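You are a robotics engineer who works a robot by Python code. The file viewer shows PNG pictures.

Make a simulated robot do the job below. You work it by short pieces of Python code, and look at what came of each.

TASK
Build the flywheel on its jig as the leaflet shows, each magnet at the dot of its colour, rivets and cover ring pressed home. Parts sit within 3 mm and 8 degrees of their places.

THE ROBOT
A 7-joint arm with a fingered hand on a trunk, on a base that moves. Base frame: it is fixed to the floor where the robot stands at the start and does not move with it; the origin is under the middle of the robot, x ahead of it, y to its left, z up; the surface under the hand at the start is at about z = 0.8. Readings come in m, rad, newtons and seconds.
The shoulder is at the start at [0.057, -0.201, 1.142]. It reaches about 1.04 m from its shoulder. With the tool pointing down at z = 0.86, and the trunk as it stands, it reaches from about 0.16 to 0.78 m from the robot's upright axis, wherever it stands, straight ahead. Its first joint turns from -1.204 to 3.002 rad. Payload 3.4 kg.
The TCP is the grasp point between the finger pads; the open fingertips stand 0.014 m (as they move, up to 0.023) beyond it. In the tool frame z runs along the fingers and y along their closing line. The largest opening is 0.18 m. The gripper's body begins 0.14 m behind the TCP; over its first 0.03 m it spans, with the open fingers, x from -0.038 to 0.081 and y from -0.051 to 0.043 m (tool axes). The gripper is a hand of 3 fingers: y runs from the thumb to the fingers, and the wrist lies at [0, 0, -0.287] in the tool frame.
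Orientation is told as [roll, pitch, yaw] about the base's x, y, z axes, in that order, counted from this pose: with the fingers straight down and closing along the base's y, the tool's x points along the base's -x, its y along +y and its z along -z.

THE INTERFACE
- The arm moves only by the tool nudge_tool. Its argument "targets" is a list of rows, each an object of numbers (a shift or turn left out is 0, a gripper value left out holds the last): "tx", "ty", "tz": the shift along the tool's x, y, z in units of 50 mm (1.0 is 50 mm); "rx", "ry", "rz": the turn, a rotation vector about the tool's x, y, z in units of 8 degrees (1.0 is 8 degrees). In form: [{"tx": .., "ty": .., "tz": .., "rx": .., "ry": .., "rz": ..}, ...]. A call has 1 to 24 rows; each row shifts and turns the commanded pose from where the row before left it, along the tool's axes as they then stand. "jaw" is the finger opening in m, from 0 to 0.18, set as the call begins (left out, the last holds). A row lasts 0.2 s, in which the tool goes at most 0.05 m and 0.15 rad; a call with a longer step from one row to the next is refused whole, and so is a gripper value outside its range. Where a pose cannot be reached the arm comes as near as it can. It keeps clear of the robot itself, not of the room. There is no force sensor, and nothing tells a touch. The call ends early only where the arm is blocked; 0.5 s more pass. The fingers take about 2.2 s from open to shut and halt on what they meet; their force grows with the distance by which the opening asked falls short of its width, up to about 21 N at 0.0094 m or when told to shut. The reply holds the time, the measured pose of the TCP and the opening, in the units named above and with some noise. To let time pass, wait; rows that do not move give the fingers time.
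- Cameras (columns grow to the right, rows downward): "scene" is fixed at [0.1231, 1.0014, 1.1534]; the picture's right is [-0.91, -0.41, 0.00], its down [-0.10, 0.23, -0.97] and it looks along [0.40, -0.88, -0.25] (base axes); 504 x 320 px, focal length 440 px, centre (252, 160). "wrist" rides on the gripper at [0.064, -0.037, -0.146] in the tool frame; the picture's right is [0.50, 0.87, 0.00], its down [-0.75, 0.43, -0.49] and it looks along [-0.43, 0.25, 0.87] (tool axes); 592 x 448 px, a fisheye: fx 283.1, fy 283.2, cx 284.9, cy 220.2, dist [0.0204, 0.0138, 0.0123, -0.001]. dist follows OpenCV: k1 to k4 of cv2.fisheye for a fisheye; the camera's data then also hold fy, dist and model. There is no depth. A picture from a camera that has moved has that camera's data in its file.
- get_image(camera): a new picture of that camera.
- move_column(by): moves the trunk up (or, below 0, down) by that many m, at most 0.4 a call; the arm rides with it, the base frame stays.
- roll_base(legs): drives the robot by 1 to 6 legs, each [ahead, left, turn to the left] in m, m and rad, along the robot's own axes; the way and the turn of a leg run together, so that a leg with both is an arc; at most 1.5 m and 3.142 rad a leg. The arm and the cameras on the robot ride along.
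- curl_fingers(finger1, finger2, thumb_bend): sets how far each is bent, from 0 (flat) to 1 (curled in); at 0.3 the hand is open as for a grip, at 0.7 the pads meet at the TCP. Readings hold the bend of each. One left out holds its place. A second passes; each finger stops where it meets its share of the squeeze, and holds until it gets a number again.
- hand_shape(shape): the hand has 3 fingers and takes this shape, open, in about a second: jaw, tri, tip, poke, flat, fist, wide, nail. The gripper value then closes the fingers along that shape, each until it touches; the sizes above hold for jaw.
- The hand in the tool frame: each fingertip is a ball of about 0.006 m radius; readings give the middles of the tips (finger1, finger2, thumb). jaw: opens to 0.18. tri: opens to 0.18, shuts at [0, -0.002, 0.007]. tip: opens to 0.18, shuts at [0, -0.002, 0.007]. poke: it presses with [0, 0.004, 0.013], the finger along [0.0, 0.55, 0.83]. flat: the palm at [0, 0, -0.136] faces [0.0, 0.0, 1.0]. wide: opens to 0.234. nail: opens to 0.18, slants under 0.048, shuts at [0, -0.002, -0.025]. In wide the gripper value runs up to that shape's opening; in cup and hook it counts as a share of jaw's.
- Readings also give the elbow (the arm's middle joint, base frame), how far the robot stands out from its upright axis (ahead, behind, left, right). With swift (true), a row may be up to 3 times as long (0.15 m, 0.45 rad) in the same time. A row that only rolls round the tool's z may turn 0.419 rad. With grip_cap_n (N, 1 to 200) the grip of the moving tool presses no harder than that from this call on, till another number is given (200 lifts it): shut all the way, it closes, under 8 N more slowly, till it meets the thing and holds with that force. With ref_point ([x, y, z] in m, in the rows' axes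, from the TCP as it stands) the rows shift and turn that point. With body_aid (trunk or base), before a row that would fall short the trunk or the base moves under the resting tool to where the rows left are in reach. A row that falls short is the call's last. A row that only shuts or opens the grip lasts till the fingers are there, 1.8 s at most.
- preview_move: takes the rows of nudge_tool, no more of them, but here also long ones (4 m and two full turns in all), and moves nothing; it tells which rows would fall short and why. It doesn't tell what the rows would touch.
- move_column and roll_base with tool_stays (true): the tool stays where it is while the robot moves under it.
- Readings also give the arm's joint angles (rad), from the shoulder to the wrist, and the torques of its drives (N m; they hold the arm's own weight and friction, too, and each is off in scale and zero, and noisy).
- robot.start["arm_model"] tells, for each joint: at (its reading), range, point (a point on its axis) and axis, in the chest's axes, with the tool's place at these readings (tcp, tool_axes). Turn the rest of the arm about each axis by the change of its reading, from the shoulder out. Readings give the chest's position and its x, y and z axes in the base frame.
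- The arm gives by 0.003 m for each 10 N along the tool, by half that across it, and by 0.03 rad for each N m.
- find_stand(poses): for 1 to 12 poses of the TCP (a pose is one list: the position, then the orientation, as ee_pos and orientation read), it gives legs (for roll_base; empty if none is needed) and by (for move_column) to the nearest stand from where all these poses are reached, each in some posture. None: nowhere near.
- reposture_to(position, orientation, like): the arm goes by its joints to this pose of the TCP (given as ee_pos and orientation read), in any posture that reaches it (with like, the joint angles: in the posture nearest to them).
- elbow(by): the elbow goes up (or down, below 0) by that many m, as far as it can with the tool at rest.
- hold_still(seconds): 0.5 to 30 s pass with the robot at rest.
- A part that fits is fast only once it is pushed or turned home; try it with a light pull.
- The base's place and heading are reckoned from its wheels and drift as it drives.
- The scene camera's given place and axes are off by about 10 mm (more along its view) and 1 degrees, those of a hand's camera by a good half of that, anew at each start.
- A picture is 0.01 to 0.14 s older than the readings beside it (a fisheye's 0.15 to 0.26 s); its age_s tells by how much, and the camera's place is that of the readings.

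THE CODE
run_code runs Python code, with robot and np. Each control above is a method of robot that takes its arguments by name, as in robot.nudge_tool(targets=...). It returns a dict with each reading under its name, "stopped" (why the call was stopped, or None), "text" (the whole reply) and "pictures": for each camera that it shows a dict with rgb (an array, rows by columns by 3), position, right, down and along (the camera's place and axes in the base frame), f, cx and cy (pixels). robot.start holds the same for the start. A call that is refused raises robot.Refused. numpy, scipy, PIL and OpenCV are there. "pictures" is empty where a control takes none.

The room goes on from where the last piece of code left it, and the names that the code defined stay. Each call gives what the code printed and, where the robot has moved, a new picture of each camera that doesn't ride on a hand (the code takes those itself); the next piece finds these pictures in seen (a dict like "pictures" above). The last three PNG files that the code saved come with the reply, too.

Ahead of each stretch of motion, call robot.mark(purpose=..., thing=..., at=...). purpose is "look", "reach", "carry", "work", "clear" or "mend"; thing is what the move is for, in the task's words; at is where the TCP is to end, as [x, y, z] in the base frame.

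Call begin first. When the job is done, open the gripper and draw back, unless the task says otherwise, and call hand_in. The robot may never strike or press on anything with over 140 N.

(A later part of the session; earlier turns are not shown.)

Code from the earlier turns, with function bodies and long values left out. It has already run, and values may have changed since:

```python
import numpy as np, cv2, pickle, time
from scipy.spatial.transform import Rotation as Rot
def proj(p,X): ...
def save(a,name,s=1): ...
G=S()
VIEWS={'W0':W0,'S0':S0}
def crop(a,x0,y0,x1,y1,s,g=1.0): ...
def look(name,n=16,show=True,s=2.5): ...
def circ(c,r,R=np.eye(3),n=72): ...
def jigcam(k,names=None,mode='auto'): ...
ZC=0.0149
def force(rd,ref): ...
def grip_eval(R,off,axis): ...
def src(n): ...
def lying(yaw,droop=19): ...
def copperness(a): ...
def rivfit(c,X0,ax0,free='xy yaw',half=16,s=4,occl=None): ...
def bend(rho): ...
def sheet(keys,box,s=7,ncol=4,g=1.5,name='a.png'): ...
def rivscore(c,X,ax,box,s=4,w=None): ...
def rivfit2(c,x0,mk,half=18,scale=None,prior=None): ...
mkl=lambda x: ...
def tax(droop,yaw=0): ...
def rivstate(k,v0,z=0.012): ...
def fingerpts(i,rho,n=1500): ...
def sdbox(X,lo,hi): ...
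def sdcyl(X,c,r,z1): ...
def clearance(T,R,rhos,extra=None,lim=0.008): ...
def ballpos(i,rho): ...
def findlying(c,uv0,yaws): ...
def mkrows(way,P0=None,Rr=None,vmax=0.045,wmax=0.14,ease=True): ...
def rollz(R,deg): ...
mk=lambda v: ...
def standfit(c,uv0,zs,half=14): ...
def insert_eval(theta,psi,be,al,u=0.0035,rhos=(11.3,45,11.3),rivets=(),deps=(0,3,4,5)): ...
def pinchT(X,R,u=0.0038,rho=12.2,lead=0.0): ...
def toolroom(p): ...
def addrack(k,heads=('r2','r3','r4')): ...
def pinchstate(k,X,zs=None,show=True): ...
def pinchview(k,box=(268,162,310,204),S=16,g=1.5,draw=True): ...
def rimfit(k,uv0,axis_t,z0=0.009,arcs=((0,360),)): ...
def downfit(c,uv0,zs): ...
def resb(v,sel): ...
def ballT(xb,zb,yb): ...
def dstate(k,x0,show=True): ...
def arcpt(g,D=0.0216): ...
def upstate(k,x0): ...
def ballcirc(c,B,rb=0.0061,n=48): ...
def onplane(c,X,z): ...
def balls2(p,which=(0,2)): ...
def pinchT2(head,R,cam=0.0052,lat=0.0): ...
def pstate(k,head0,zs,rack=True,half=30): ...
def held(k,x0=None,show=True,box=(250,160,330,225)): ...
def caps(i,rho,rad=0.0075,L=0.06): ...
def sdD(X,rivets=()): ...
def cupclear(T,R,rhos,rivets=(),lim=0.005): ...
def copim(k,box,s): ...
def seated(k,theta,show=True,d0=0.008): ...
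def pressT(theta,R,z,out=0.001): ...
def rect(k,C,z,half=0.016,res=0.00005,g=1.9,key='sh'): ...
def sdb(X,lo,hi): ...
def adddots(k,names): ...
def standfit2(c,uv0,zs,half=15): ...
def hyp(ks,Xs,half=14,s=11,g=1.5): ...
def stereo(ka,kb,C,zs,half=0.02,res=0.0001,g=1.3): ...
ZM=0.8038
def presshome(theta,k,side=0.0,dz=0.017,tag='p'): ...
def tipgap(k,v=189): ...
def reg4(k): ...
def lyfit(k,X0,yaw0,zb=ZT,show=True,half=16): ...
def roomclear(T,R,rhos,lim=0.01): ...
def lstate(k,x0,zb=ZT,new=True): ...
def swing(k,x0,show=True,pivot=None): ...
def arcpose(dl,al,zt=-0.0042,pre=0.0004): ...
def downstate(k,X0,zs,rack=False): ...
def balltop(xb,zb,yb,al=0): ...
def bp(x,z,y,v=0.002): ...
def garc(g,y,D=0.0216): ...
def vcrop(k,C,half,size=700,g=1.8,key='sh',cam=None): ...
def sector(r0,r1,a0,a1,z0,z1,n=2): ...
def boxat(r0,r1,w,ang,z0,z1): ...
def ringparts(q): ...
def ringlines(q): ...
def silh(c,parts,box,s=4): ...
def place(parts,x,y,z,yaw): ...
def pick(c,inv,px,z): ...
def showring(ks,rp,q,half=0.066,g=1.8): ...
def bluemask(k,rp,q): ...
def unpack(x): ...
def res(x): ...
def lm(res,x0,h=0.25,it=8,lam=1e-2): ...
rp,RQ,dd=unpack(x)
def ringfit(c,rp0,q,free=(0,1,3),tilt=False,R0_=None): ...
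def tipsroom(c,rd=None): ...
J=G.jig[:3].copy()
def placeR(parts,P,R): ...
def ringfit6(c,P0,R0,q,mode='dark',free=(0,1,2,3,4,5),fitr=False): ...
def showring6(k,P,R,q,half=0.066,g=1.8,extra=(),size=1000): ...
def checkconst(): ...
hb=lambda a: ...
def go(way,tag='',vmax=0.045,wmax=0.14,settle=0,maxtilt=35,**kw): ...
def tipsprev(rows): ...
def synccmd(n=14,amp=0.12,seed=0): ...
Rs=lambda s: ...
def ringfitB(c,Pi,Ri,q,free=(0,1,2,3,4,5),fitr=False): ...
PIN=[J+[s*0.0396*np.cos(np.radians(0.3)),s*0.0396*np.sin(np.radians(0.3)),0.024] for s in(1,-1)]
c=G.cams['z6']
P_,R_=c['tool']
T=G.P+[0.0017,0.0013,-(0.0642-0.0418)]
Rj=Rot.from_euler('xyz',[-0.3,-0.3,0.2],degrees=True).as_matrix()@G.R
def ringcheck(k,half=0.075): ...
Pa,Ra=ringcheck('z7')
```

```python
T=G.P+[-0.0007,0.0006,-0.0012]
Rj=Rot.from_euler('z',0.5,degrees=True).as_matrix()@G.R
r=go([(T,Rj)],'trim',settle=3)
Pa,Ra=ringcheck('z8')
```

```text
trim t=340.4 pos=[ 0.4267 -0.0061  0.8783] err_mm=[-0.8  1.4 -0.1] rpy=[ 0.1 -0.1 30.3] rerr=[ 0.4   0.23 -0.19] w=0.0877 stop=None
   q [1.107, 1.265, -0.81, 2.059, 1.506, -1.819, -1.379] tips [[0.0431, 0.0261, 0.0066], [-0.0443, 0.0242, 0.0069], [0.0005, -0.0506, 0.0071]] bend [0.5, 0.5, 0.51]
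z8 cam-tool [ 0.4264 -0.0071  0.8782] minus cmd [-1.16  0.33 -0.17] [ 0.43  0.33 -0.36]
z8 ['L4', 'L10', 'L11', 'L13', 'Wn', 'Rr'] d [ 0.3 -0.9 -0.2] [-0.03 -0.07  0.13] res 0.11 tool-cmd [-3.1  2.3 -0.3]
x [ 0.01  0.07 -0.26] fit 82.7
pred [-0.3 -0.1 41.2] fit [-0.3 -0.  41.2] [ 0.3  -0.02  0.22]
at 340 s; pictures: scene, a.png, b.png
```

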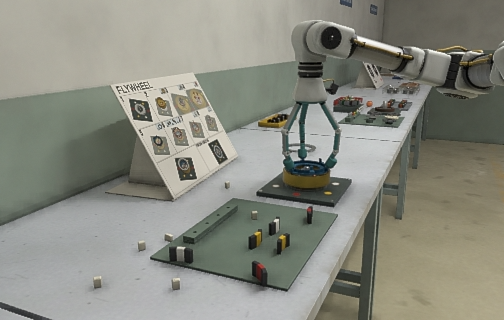

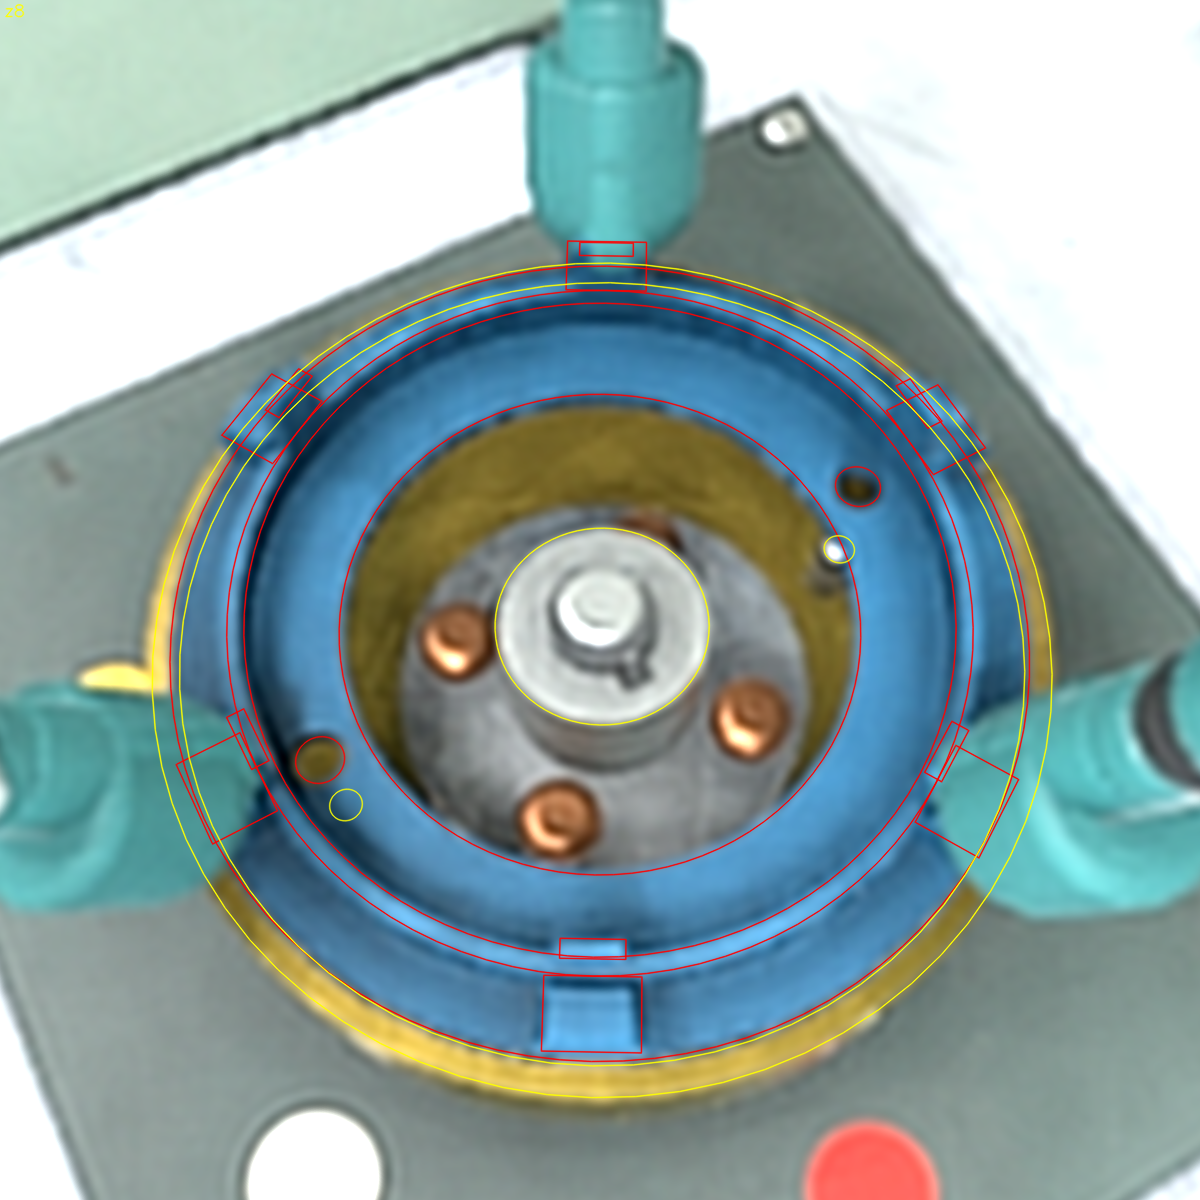

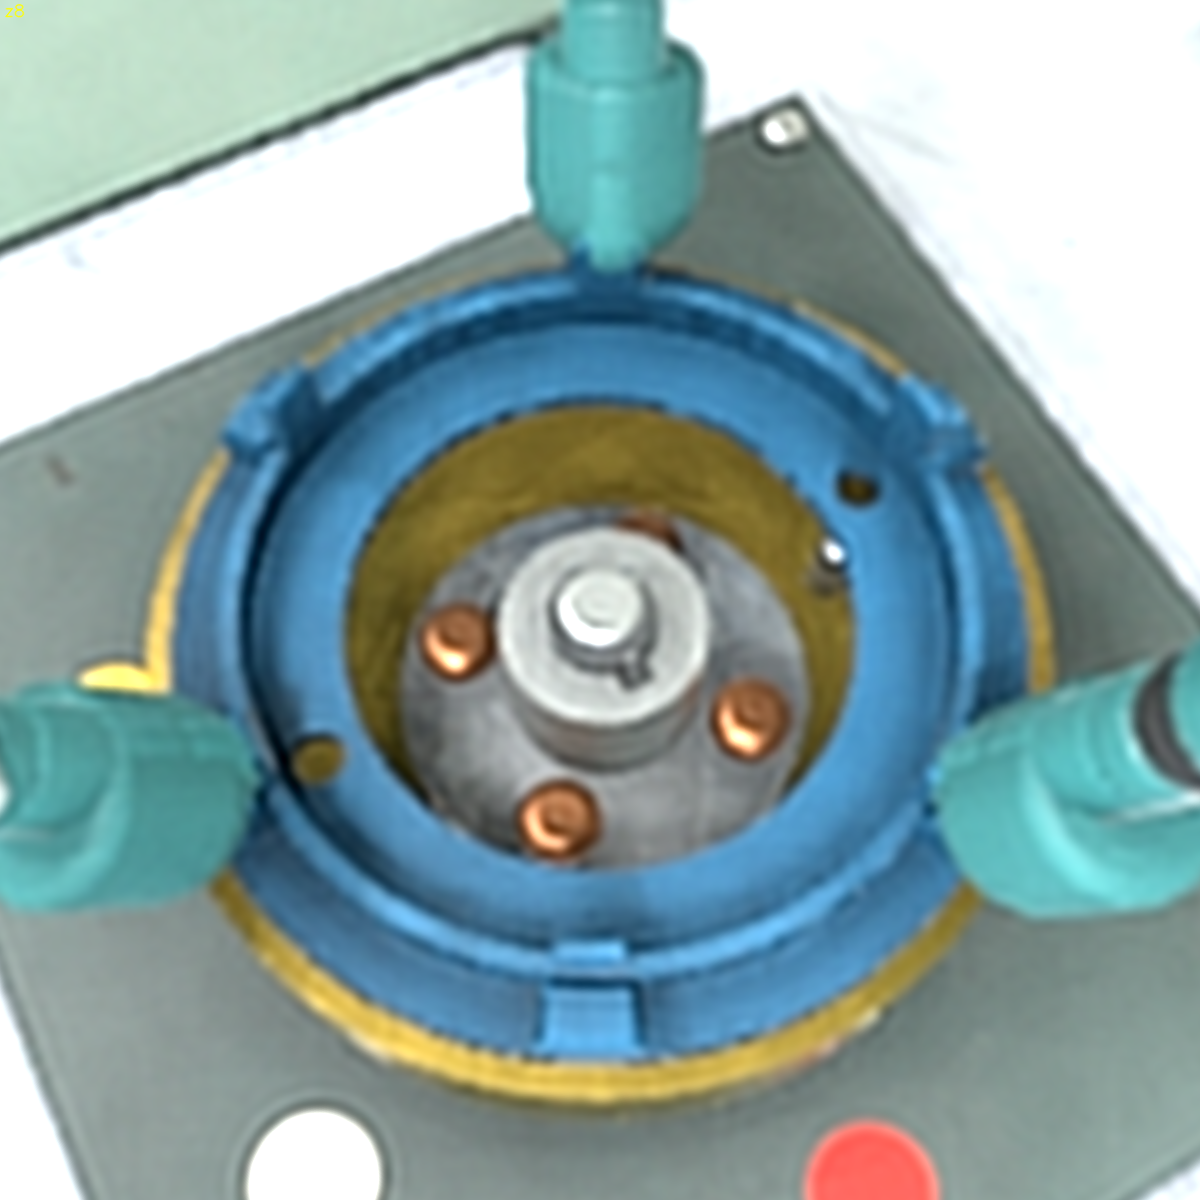

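```python
ref=G.last
r=go([(G.P+[0,0,-0.005],None,0.0017)],'in',settle=3); print(force(G.last,ref))
Pa,Ra=ringcheck('z9')
```

```text
in t=341.7 pos=[ 0.4282 -0.0071  0.8743] err_mm=[0.7 0.4 0.9] rpy=[ 0.1 -0.1 30.3] rerr=[ 0.4   0.23 -0.19] w=0.0877 stop=None
   q [1.098, 1.267, -0.813, 2.059, 1.499, -1.81, -1.381] tips [[0.0434, 0.025, 0.0073], [-0.0443, 0.0242, 0.0069], [0.0005, -0.0506, 0.0071]] bend [0.5, 0.5, 0.51]
[-0.2 -0.2  0.2]
z9 cam-tool [ 0.4266 -0.0071  0.8735] minus cmd [-0.93  0.36  0.13] [ 0.41  0.3  -0.22]
z9 ['L4', 'L10', 'L11', 'Wn', 'Rr'] d [ 0.2 -1.  -0.5] [ 0.   -0.03 -0.01] res 0.14 tool-cmd [-3.   2.3 -0.3]
x [0.07 0.18 0.  ] fit 56.9
pred [-0.2 -0.1 36.2] fit [-0.2  0.1 36.2] [ 0.32 -0.01  0.48]
at 342 s; pictures: scene, a.png, b.png
```

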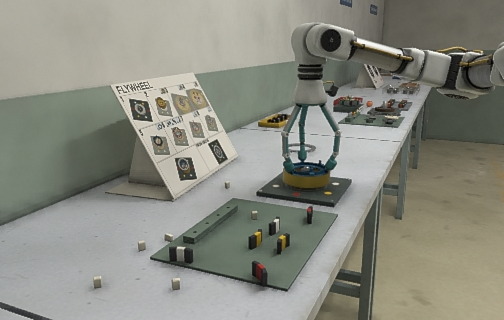

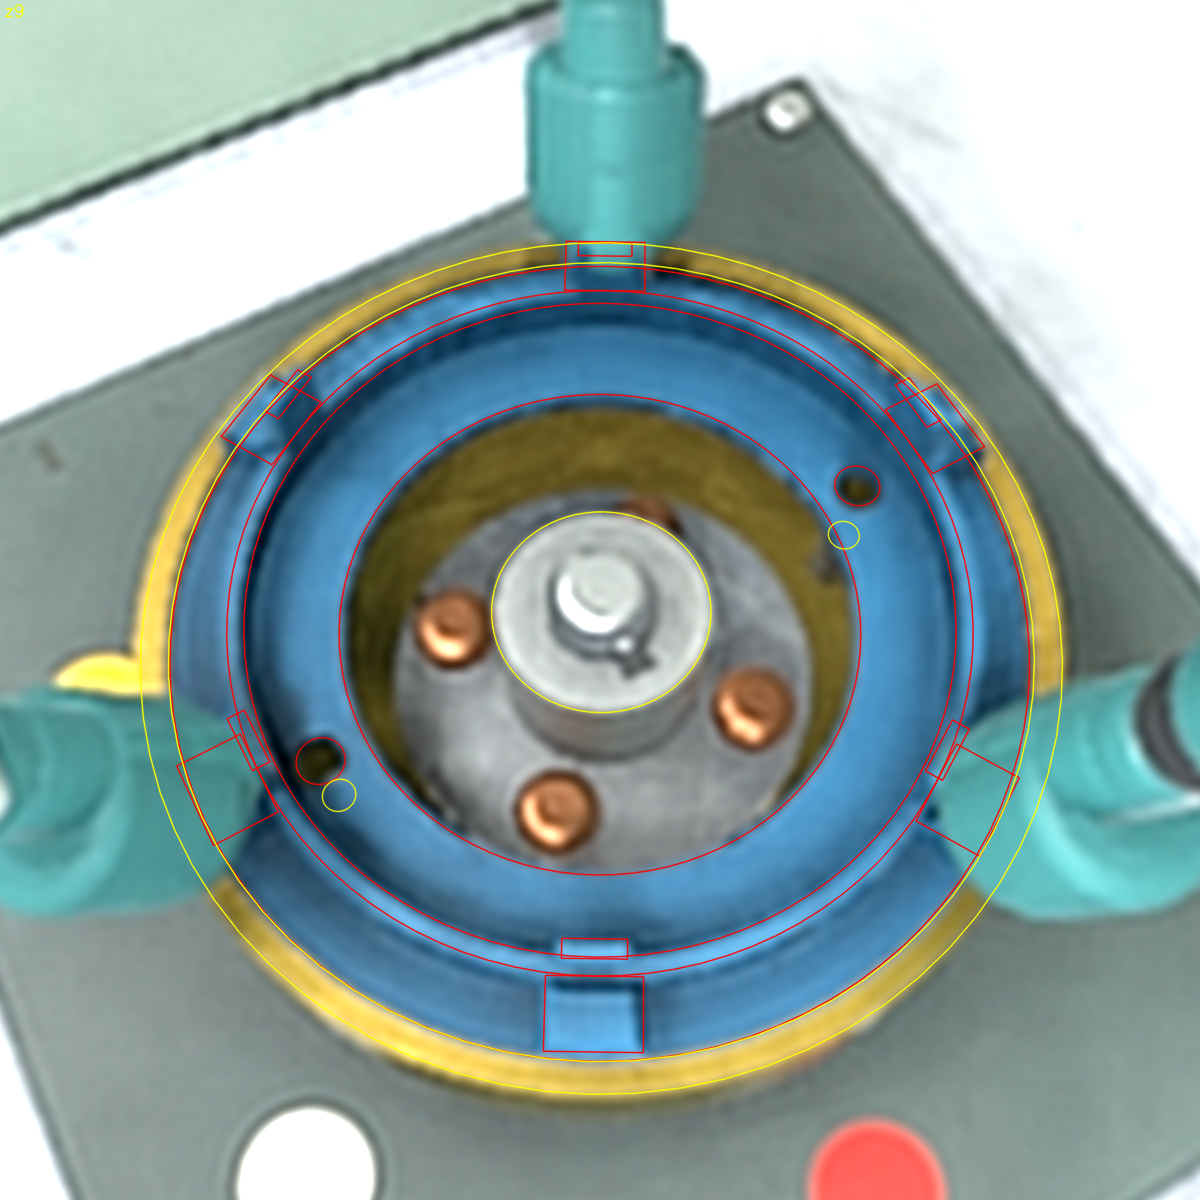

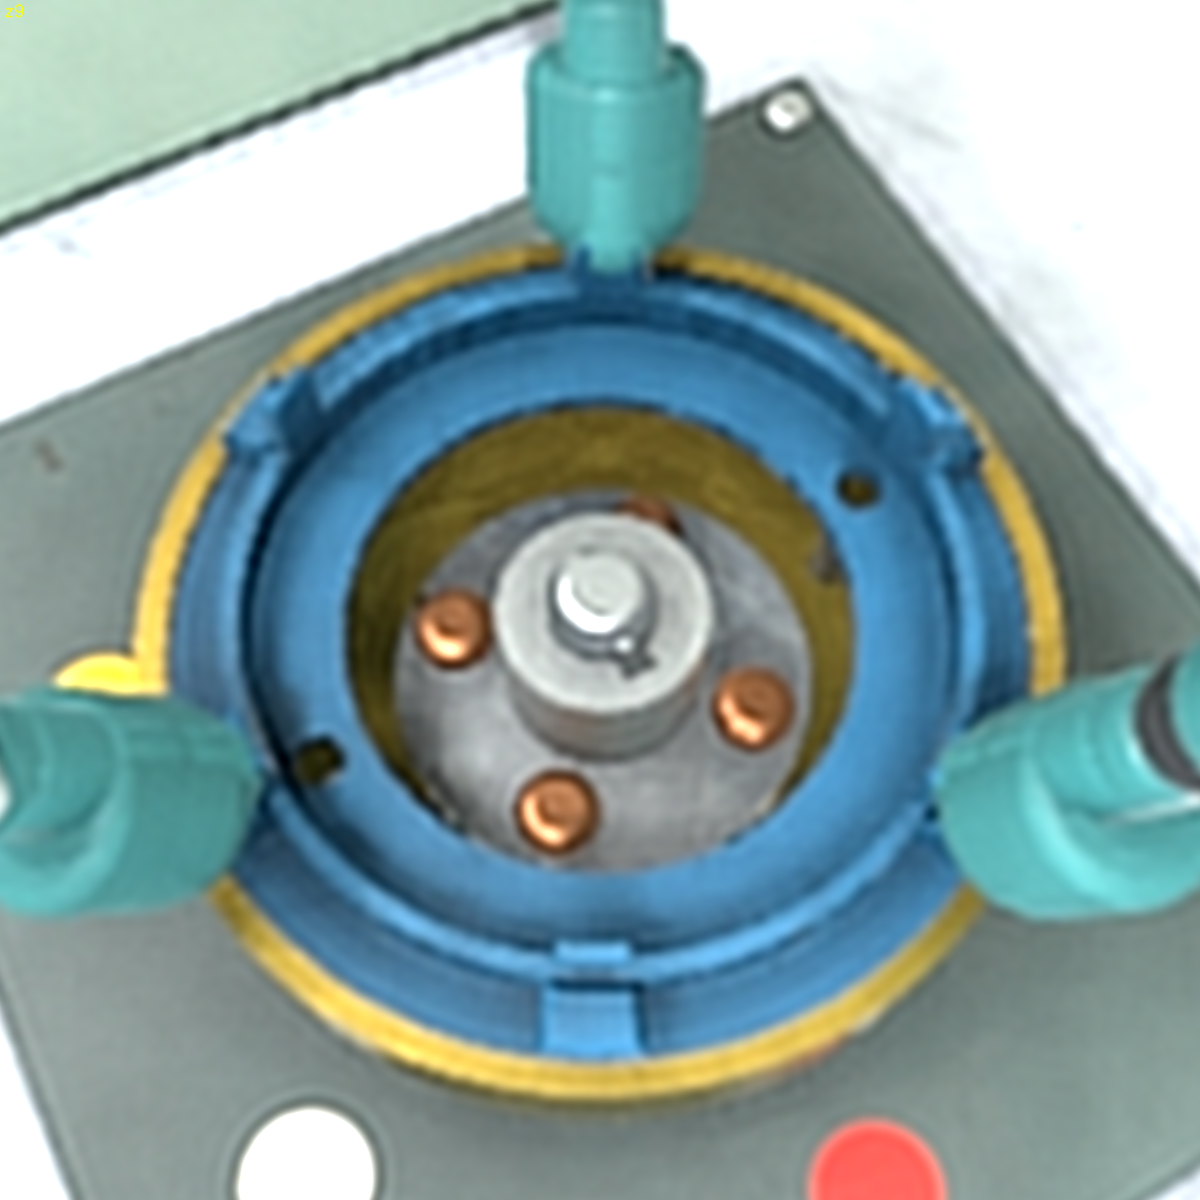

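```python
r=go([(G.P+[0,0,-0.0068],None,0.0025)],'in',settle=2); print(force(G.last,ref))
Pa,Ra=ringcheck('z10')
if abs(Rot.from_matrix(Ra).as_euler('xyz',degrees=True)[2]-0.3)<0.7:
    robot.mark(purpose='clear',thing='blue ring',at=(G.P+[0,0,0.02]).tolist())
    r=go([(G.P,None)],'open',settle=4,jaw=0.099); print(force(G.last,ref))
    p=look('z11',n=20,show=False); c=jigcam('z11')
    showring6('z11',J+[0,0,ZC],Rot.from_euler('z',0.3,degrees=True).as_matrix(),RQ,half=0.075,size=1200,g=2.2)
    im,f,inv=vcrop('z11',J+[0,0,ZC+0.008],0.075,size=1200,g=2.2); save(im,'b.png')
print(ZC)
```

```text
in t=343.0 pos=[ 0.4277 -0.0061  0.8677] err_mm=[0.2 1.4 1.1] rpy=[ 0.1 -0.1 30.3] rerr=[ 0.4   0.23 -0.19] w=0.0877 stop=None
   q [1.084, 1.271, -0.819, 2.065, 1.489, -1.792, -1.381] tips [[0.0438, 0.0249, 0.0069], [-0.045, 0.0249, 0.0066], [0.0005, -0.0506, 0.0071]] bend [0.51, 0.5, 0.51]
[ 0.4 -0.   0.3]
z10 cam-tool [ 0.4271 -0.0063  0.866 ] minus cmd [-0.44  1.13 -0.58] [ 0.37  0.24 -0.26]
z10 ['L4', 'L10', 'L11', 'Wn', 'Rr'] d [-0.5 -1.3  0.4] [-0.01  0.    0.01] res 0.12 tool-cmd [-3.2  2.7 -0.2]
x [ 0.32  0.42 -0.43] fit 86.9
pred [-0.4  0.3 29.6] fit [-0.1  0.7 29.6] [ 0.26 -0.04  0.03]
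open t=345.0 pos=[ 0.4274 -0.0075  0.8672] err_mm=[-0.1 -0.   0.6] rpy=[ 0.1 -0.1 30.3] rerr=[ 0.4   0.23 -0.19] w=0.0979 stop=None
   q [1.082, 1.269, -0.82, 2.063, 1.487, -1.792, -1.381] tips [[0.0477, 0.0286, 0.0061], [-0.0471, 0.027, 0.007], [-0.0002, -0.0561, 0.0071]] bend [0.48, 0.48, 0.48]
[ 0.1 -0.   0.2]
z11 cam-tool [ 0.4274 -0.0065  0.8655] minus cmd [-0.11  0.95 -1.09] [ 0.37  0.27 -0.25]
z11 ['L4', 'L10', 'L11', 'Wn', 'Rr'] d [-1.  -1.1  0. ] [ 0.   -0.02  0.  ] res 0.17 tool-cmd [-3.4  2.7 -1.1]
0.0149
at 345 s; pictures: scene, a.png, b.png
```

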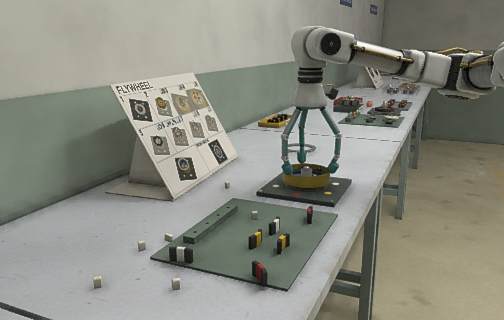

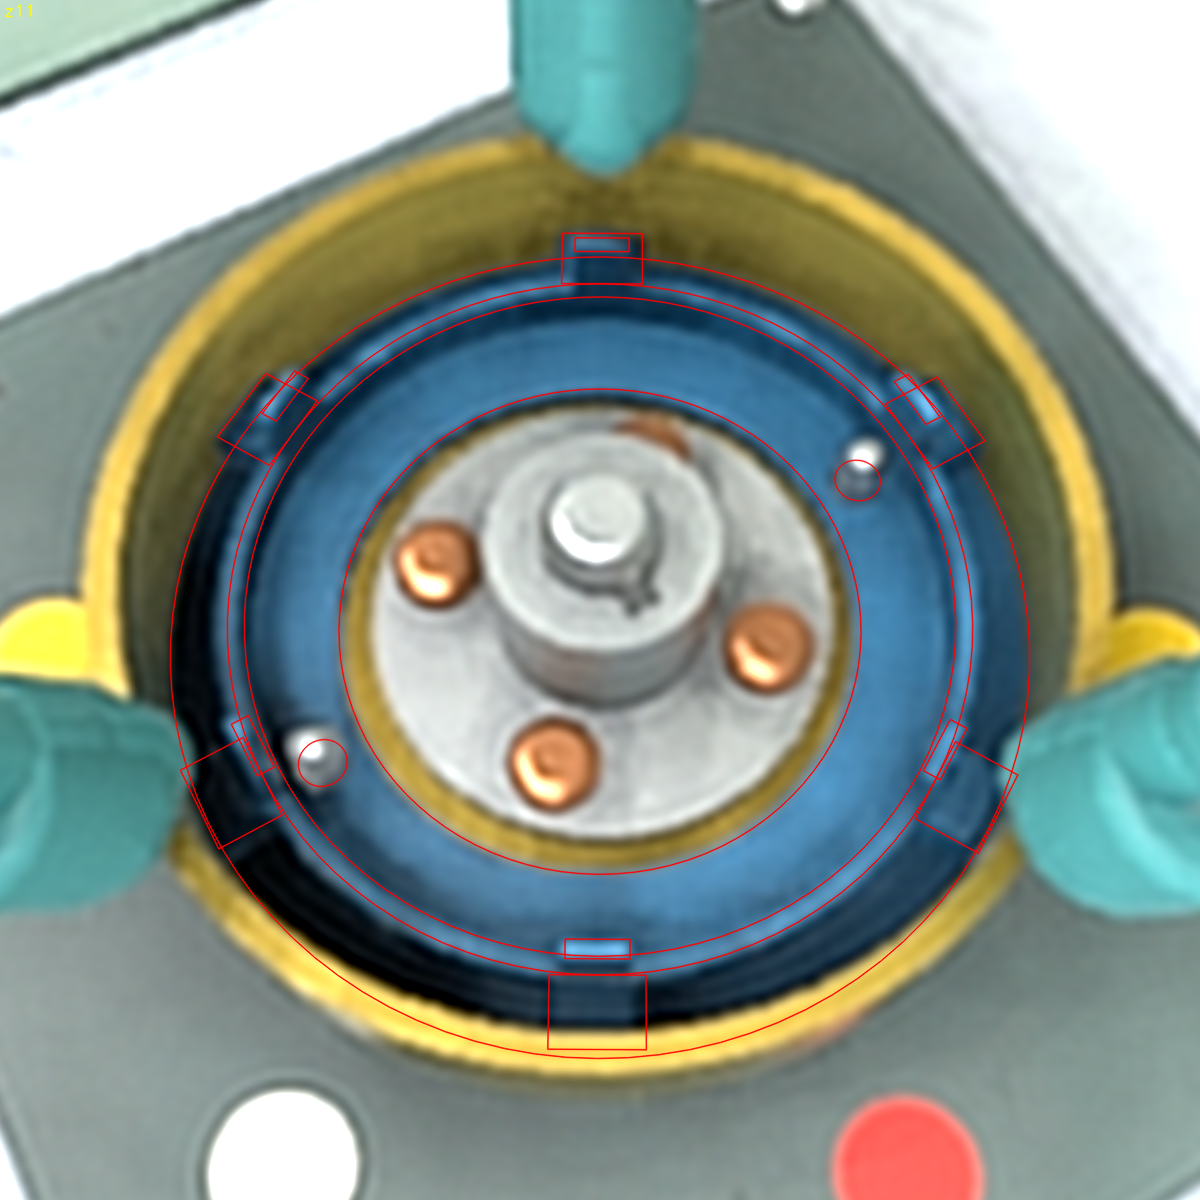

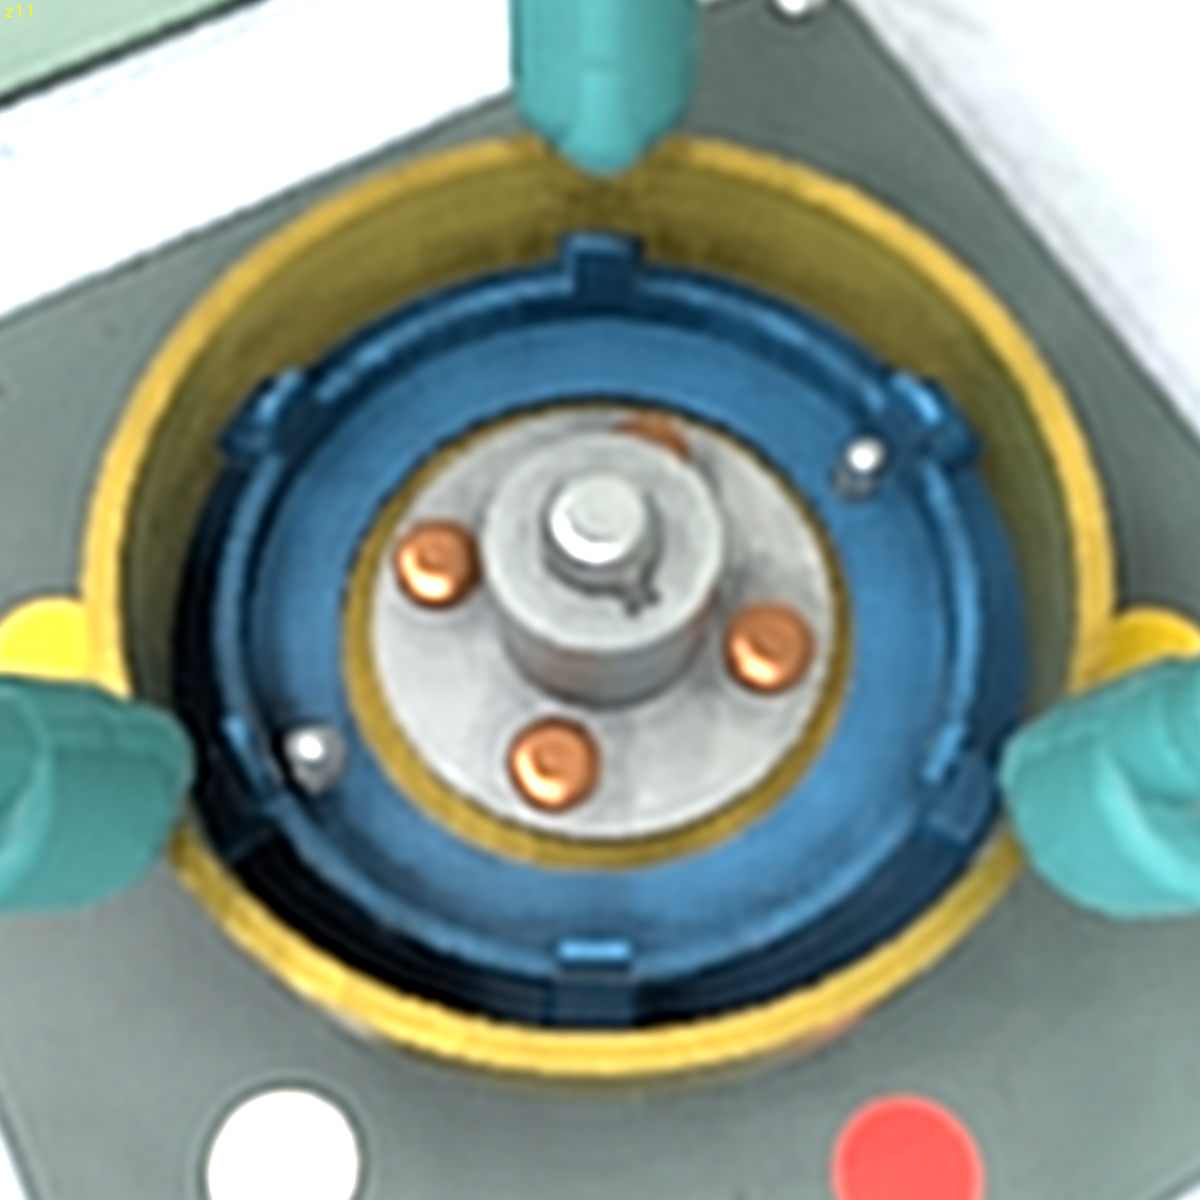

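```python
print([k for k in VIEWS])
print([k for k in G.cams])
save(crop(VIEWS['u0']['sh'],0,0,592,448,2.2,1.3),'a.png'); save(crop(VIEWS['u1']['sh'],0,0,592,448,2.2,1.3),'b.png')
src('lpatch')
```

```text
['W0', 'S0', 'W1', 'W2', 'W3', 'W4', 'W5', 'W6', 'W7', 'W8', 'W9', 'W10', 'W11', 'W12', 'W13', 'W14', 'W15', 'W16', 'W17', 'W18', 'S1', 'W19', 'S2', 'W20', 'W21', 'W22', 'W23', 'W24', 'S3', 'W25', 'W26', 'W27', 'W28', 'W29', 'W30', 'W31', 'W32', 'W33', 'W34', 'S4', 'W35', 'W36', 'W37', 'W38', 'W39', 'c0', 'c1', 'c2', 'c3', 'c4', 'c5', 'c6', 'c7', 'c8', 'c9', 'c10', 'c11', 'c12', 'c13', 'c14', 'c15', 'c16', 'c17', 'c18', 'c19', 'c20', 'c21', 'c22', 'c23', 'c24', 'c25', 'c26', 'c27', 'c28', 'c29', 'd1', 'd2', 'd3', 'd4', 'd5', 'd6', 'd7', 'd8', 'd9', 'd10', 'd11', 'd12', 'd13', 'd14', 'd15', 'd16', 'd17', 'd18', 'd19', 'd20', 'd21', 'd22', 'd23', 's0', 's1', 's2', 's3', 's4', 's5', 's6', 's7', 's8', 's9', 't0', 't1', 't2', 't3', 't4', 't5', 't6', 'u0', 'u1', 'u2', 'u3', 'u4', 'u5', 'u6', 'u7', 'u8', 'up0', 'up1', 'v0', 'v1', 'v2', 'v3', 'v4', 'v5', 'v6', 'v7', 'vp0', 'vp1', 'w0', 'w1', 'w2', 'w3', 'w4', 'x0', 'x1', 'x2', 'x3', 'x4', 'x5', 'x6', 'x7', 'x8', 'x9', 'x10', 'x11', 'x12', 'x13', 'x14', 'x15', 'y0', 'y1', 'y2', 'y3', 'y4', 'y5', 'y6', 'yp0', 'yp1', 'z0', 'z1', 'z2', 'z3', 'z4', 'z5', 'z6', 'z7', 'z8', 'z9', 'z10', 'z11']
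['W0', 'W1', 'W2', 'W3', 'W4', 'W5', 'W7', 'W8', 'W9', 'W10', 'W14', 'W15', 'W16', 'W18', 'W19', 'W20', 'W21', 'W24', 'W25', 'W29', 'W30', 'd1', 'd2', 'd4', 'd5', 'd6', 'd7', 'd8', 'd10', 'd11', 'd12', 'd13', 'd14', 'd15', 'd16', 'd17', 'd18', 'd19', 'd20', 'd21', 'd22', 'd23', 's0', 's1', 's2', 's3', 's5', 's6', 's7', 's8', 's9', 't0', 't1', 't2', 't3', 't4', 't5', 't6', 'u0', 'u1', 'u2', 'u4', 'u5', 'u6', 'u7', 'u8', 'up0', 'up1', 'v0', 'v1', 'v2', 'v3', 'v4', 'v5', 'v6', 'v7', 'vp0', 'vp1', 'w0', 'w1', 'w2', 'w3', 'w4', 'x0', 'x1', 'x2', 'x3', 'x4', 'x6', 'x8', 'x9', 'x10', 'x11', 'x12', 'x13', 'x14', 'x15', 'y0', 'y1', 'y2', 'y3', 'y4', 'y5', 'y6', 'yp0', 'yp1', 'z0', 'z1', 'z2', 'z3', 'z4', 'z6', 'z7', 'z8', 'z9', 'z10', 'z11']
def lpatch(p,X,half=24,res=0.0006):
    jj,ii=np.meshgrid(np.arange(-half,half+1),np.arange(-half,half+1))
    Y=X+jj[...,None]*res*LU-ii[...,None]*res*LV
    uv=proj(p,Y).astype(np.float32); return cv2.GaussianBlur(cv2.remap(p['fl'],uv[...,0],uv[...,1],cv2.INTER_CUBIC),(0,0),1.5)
at 345 s; pictures: a.png, b.png
```

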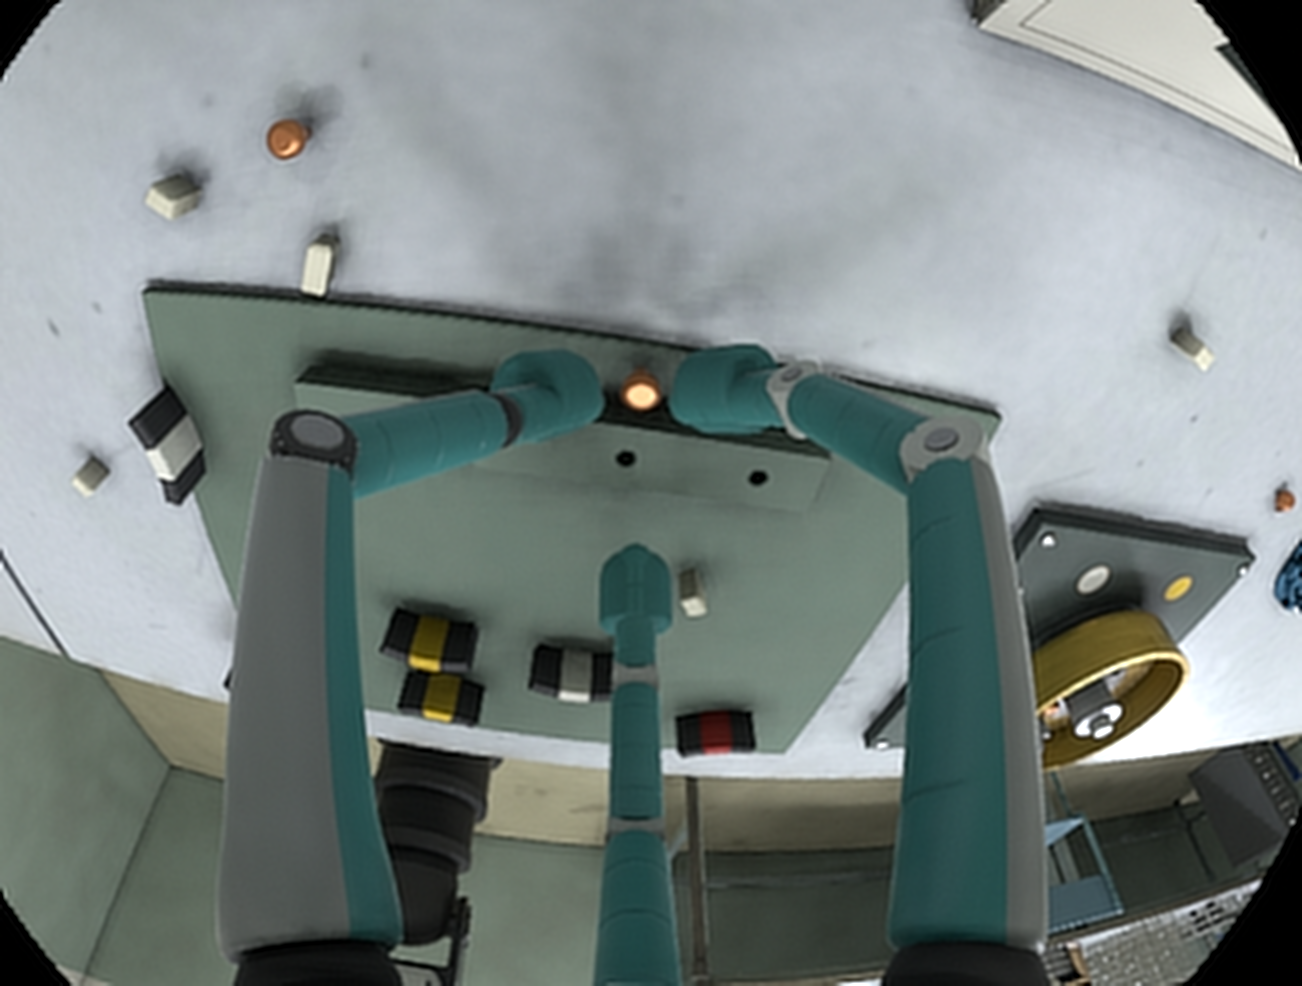

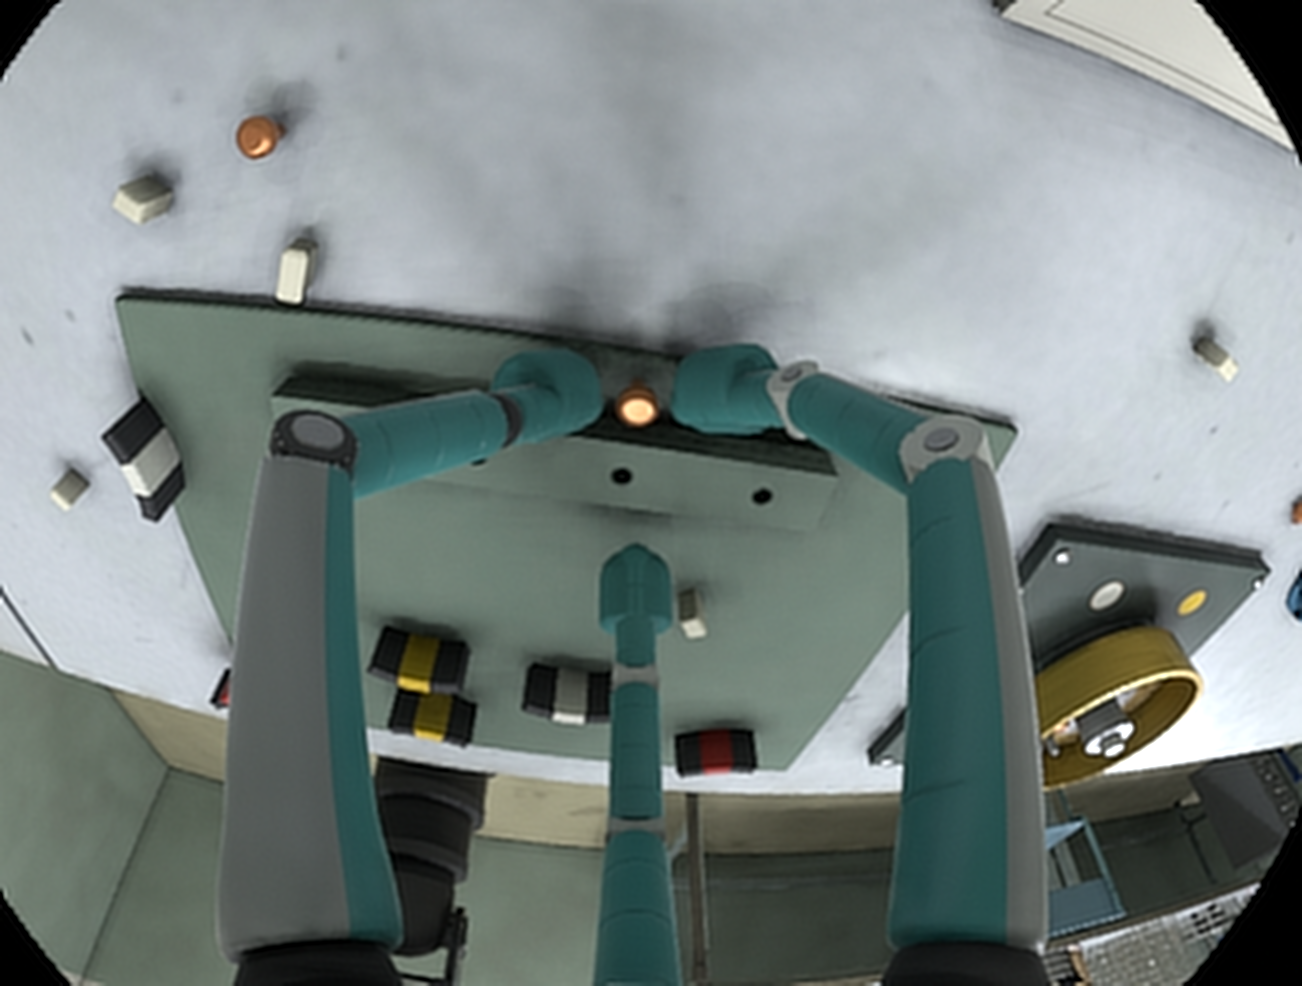

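```python
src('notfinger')
MAG={'R1':(0.36,0.20),'W1':(0.40,0.28),'Y1':(0.41,0.35),'Y2':(0.363,0.347),'W2':(0.506,0.45),'R2':(0.363,0.45)}
def fingerfrac(c,X,rad):
    d=X-c['position']; D=np.linalg.norm(d); uv=proj(c,X); rp_=rad/D*283
    if not(rp_<uv[0]<592-rp_ and rp_<uv[1]<448-rp_) or np.hypot(uv[0]-285,uv[1]-220)>315-rp_: return 1.0
    a=c['fl'][int(uv[1]-rp_):int(uv[1]+rp_)+1,int(uv[0]-rp_):int(uv[0]+rp_)+1]
    return float(((a[...,1]>a[...,0]*1.45)&(a[...,1]>25)).mean())
def bestviews(X,rad=0.025,n=8,keys=None):
    L=[]
    for k in keys or G.cams:
        c=G.cams[k]
        if 'fl' not in c or c.get('model')!='fisheye': continue
        ff=fingerfrac(c,X,rad)
        if ff<0.03:
            d=c['position']-X; L.append((np.linalg.norm(d),k,np.degrees(np.arctan2(d[1],d[0])),np.degrees(np.arcsin(d[2]/np.linalg.norm(d)))))
    L.sort(); out=[]
    for e in L:
        if all(abs((e[2]-o[2]+180)%360-180)+abs(e[3]-o[3])>10 for o in out): out.append(e)
    return out[:n]
rows=[]
for nm,xy in MAG.items():
    X=np.r_[xy,ZM+0.011]; B=bestviews(X,n=6); print(nm,[(k,round(d,2),round(a),round(e)) for d,k,a,e in B])
    ims=[vcrop(k,X,0.035,size=230,g=1.9)[0] for d,k,a,e in B]
    while len(ims)<6: ims.append(np.zeros((230,230,3),np.uint8))
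    rows.append(np.hstack(ims))
save(np.vstack(rows),'a.png')
```

```text
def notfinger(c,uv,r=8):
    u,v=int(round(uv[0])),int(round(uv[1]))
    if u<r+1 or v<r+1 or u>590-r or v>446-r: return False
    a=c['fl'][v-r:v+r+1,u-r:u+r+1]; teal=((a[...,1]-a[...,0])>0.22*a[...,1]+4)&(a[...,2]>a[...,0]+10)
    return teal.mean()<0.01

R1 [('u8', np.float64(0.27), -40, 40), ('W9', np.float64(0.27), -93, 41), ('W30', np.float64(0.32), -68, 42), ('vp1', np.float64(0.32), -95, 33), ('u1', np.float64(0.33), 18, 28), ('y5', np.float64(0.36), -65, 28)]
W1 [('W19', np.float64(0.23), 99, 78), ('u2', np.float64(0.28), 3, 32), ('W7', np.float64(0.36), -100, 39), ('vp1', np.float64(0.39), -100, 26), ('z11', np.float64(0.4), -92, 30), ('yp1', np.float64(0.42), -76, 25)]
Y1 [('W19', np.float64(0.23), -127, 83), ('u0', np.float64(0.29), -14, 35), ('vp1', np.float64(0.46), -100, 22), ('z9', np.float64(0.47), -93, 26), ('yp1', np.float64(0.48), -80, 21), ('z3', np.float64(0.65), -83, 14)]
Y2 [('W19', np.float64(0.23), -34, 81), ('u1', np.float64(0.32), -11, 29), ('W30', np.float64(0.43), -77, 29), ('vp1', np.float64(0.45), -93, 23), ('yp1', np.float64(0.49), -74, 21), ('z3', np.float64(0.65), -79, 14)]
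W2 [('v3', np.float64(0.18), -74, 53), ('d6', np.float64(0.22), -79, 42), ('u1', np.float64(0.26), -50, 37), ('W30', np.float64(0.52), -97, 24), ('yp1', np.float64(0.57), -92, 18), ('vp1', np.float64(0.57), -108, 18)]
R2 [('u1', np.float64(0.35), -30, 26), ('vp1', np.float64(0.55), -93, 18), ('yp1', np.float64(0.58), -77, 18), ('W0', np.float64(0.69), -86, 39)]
at 345 s; pictures: a.png
```

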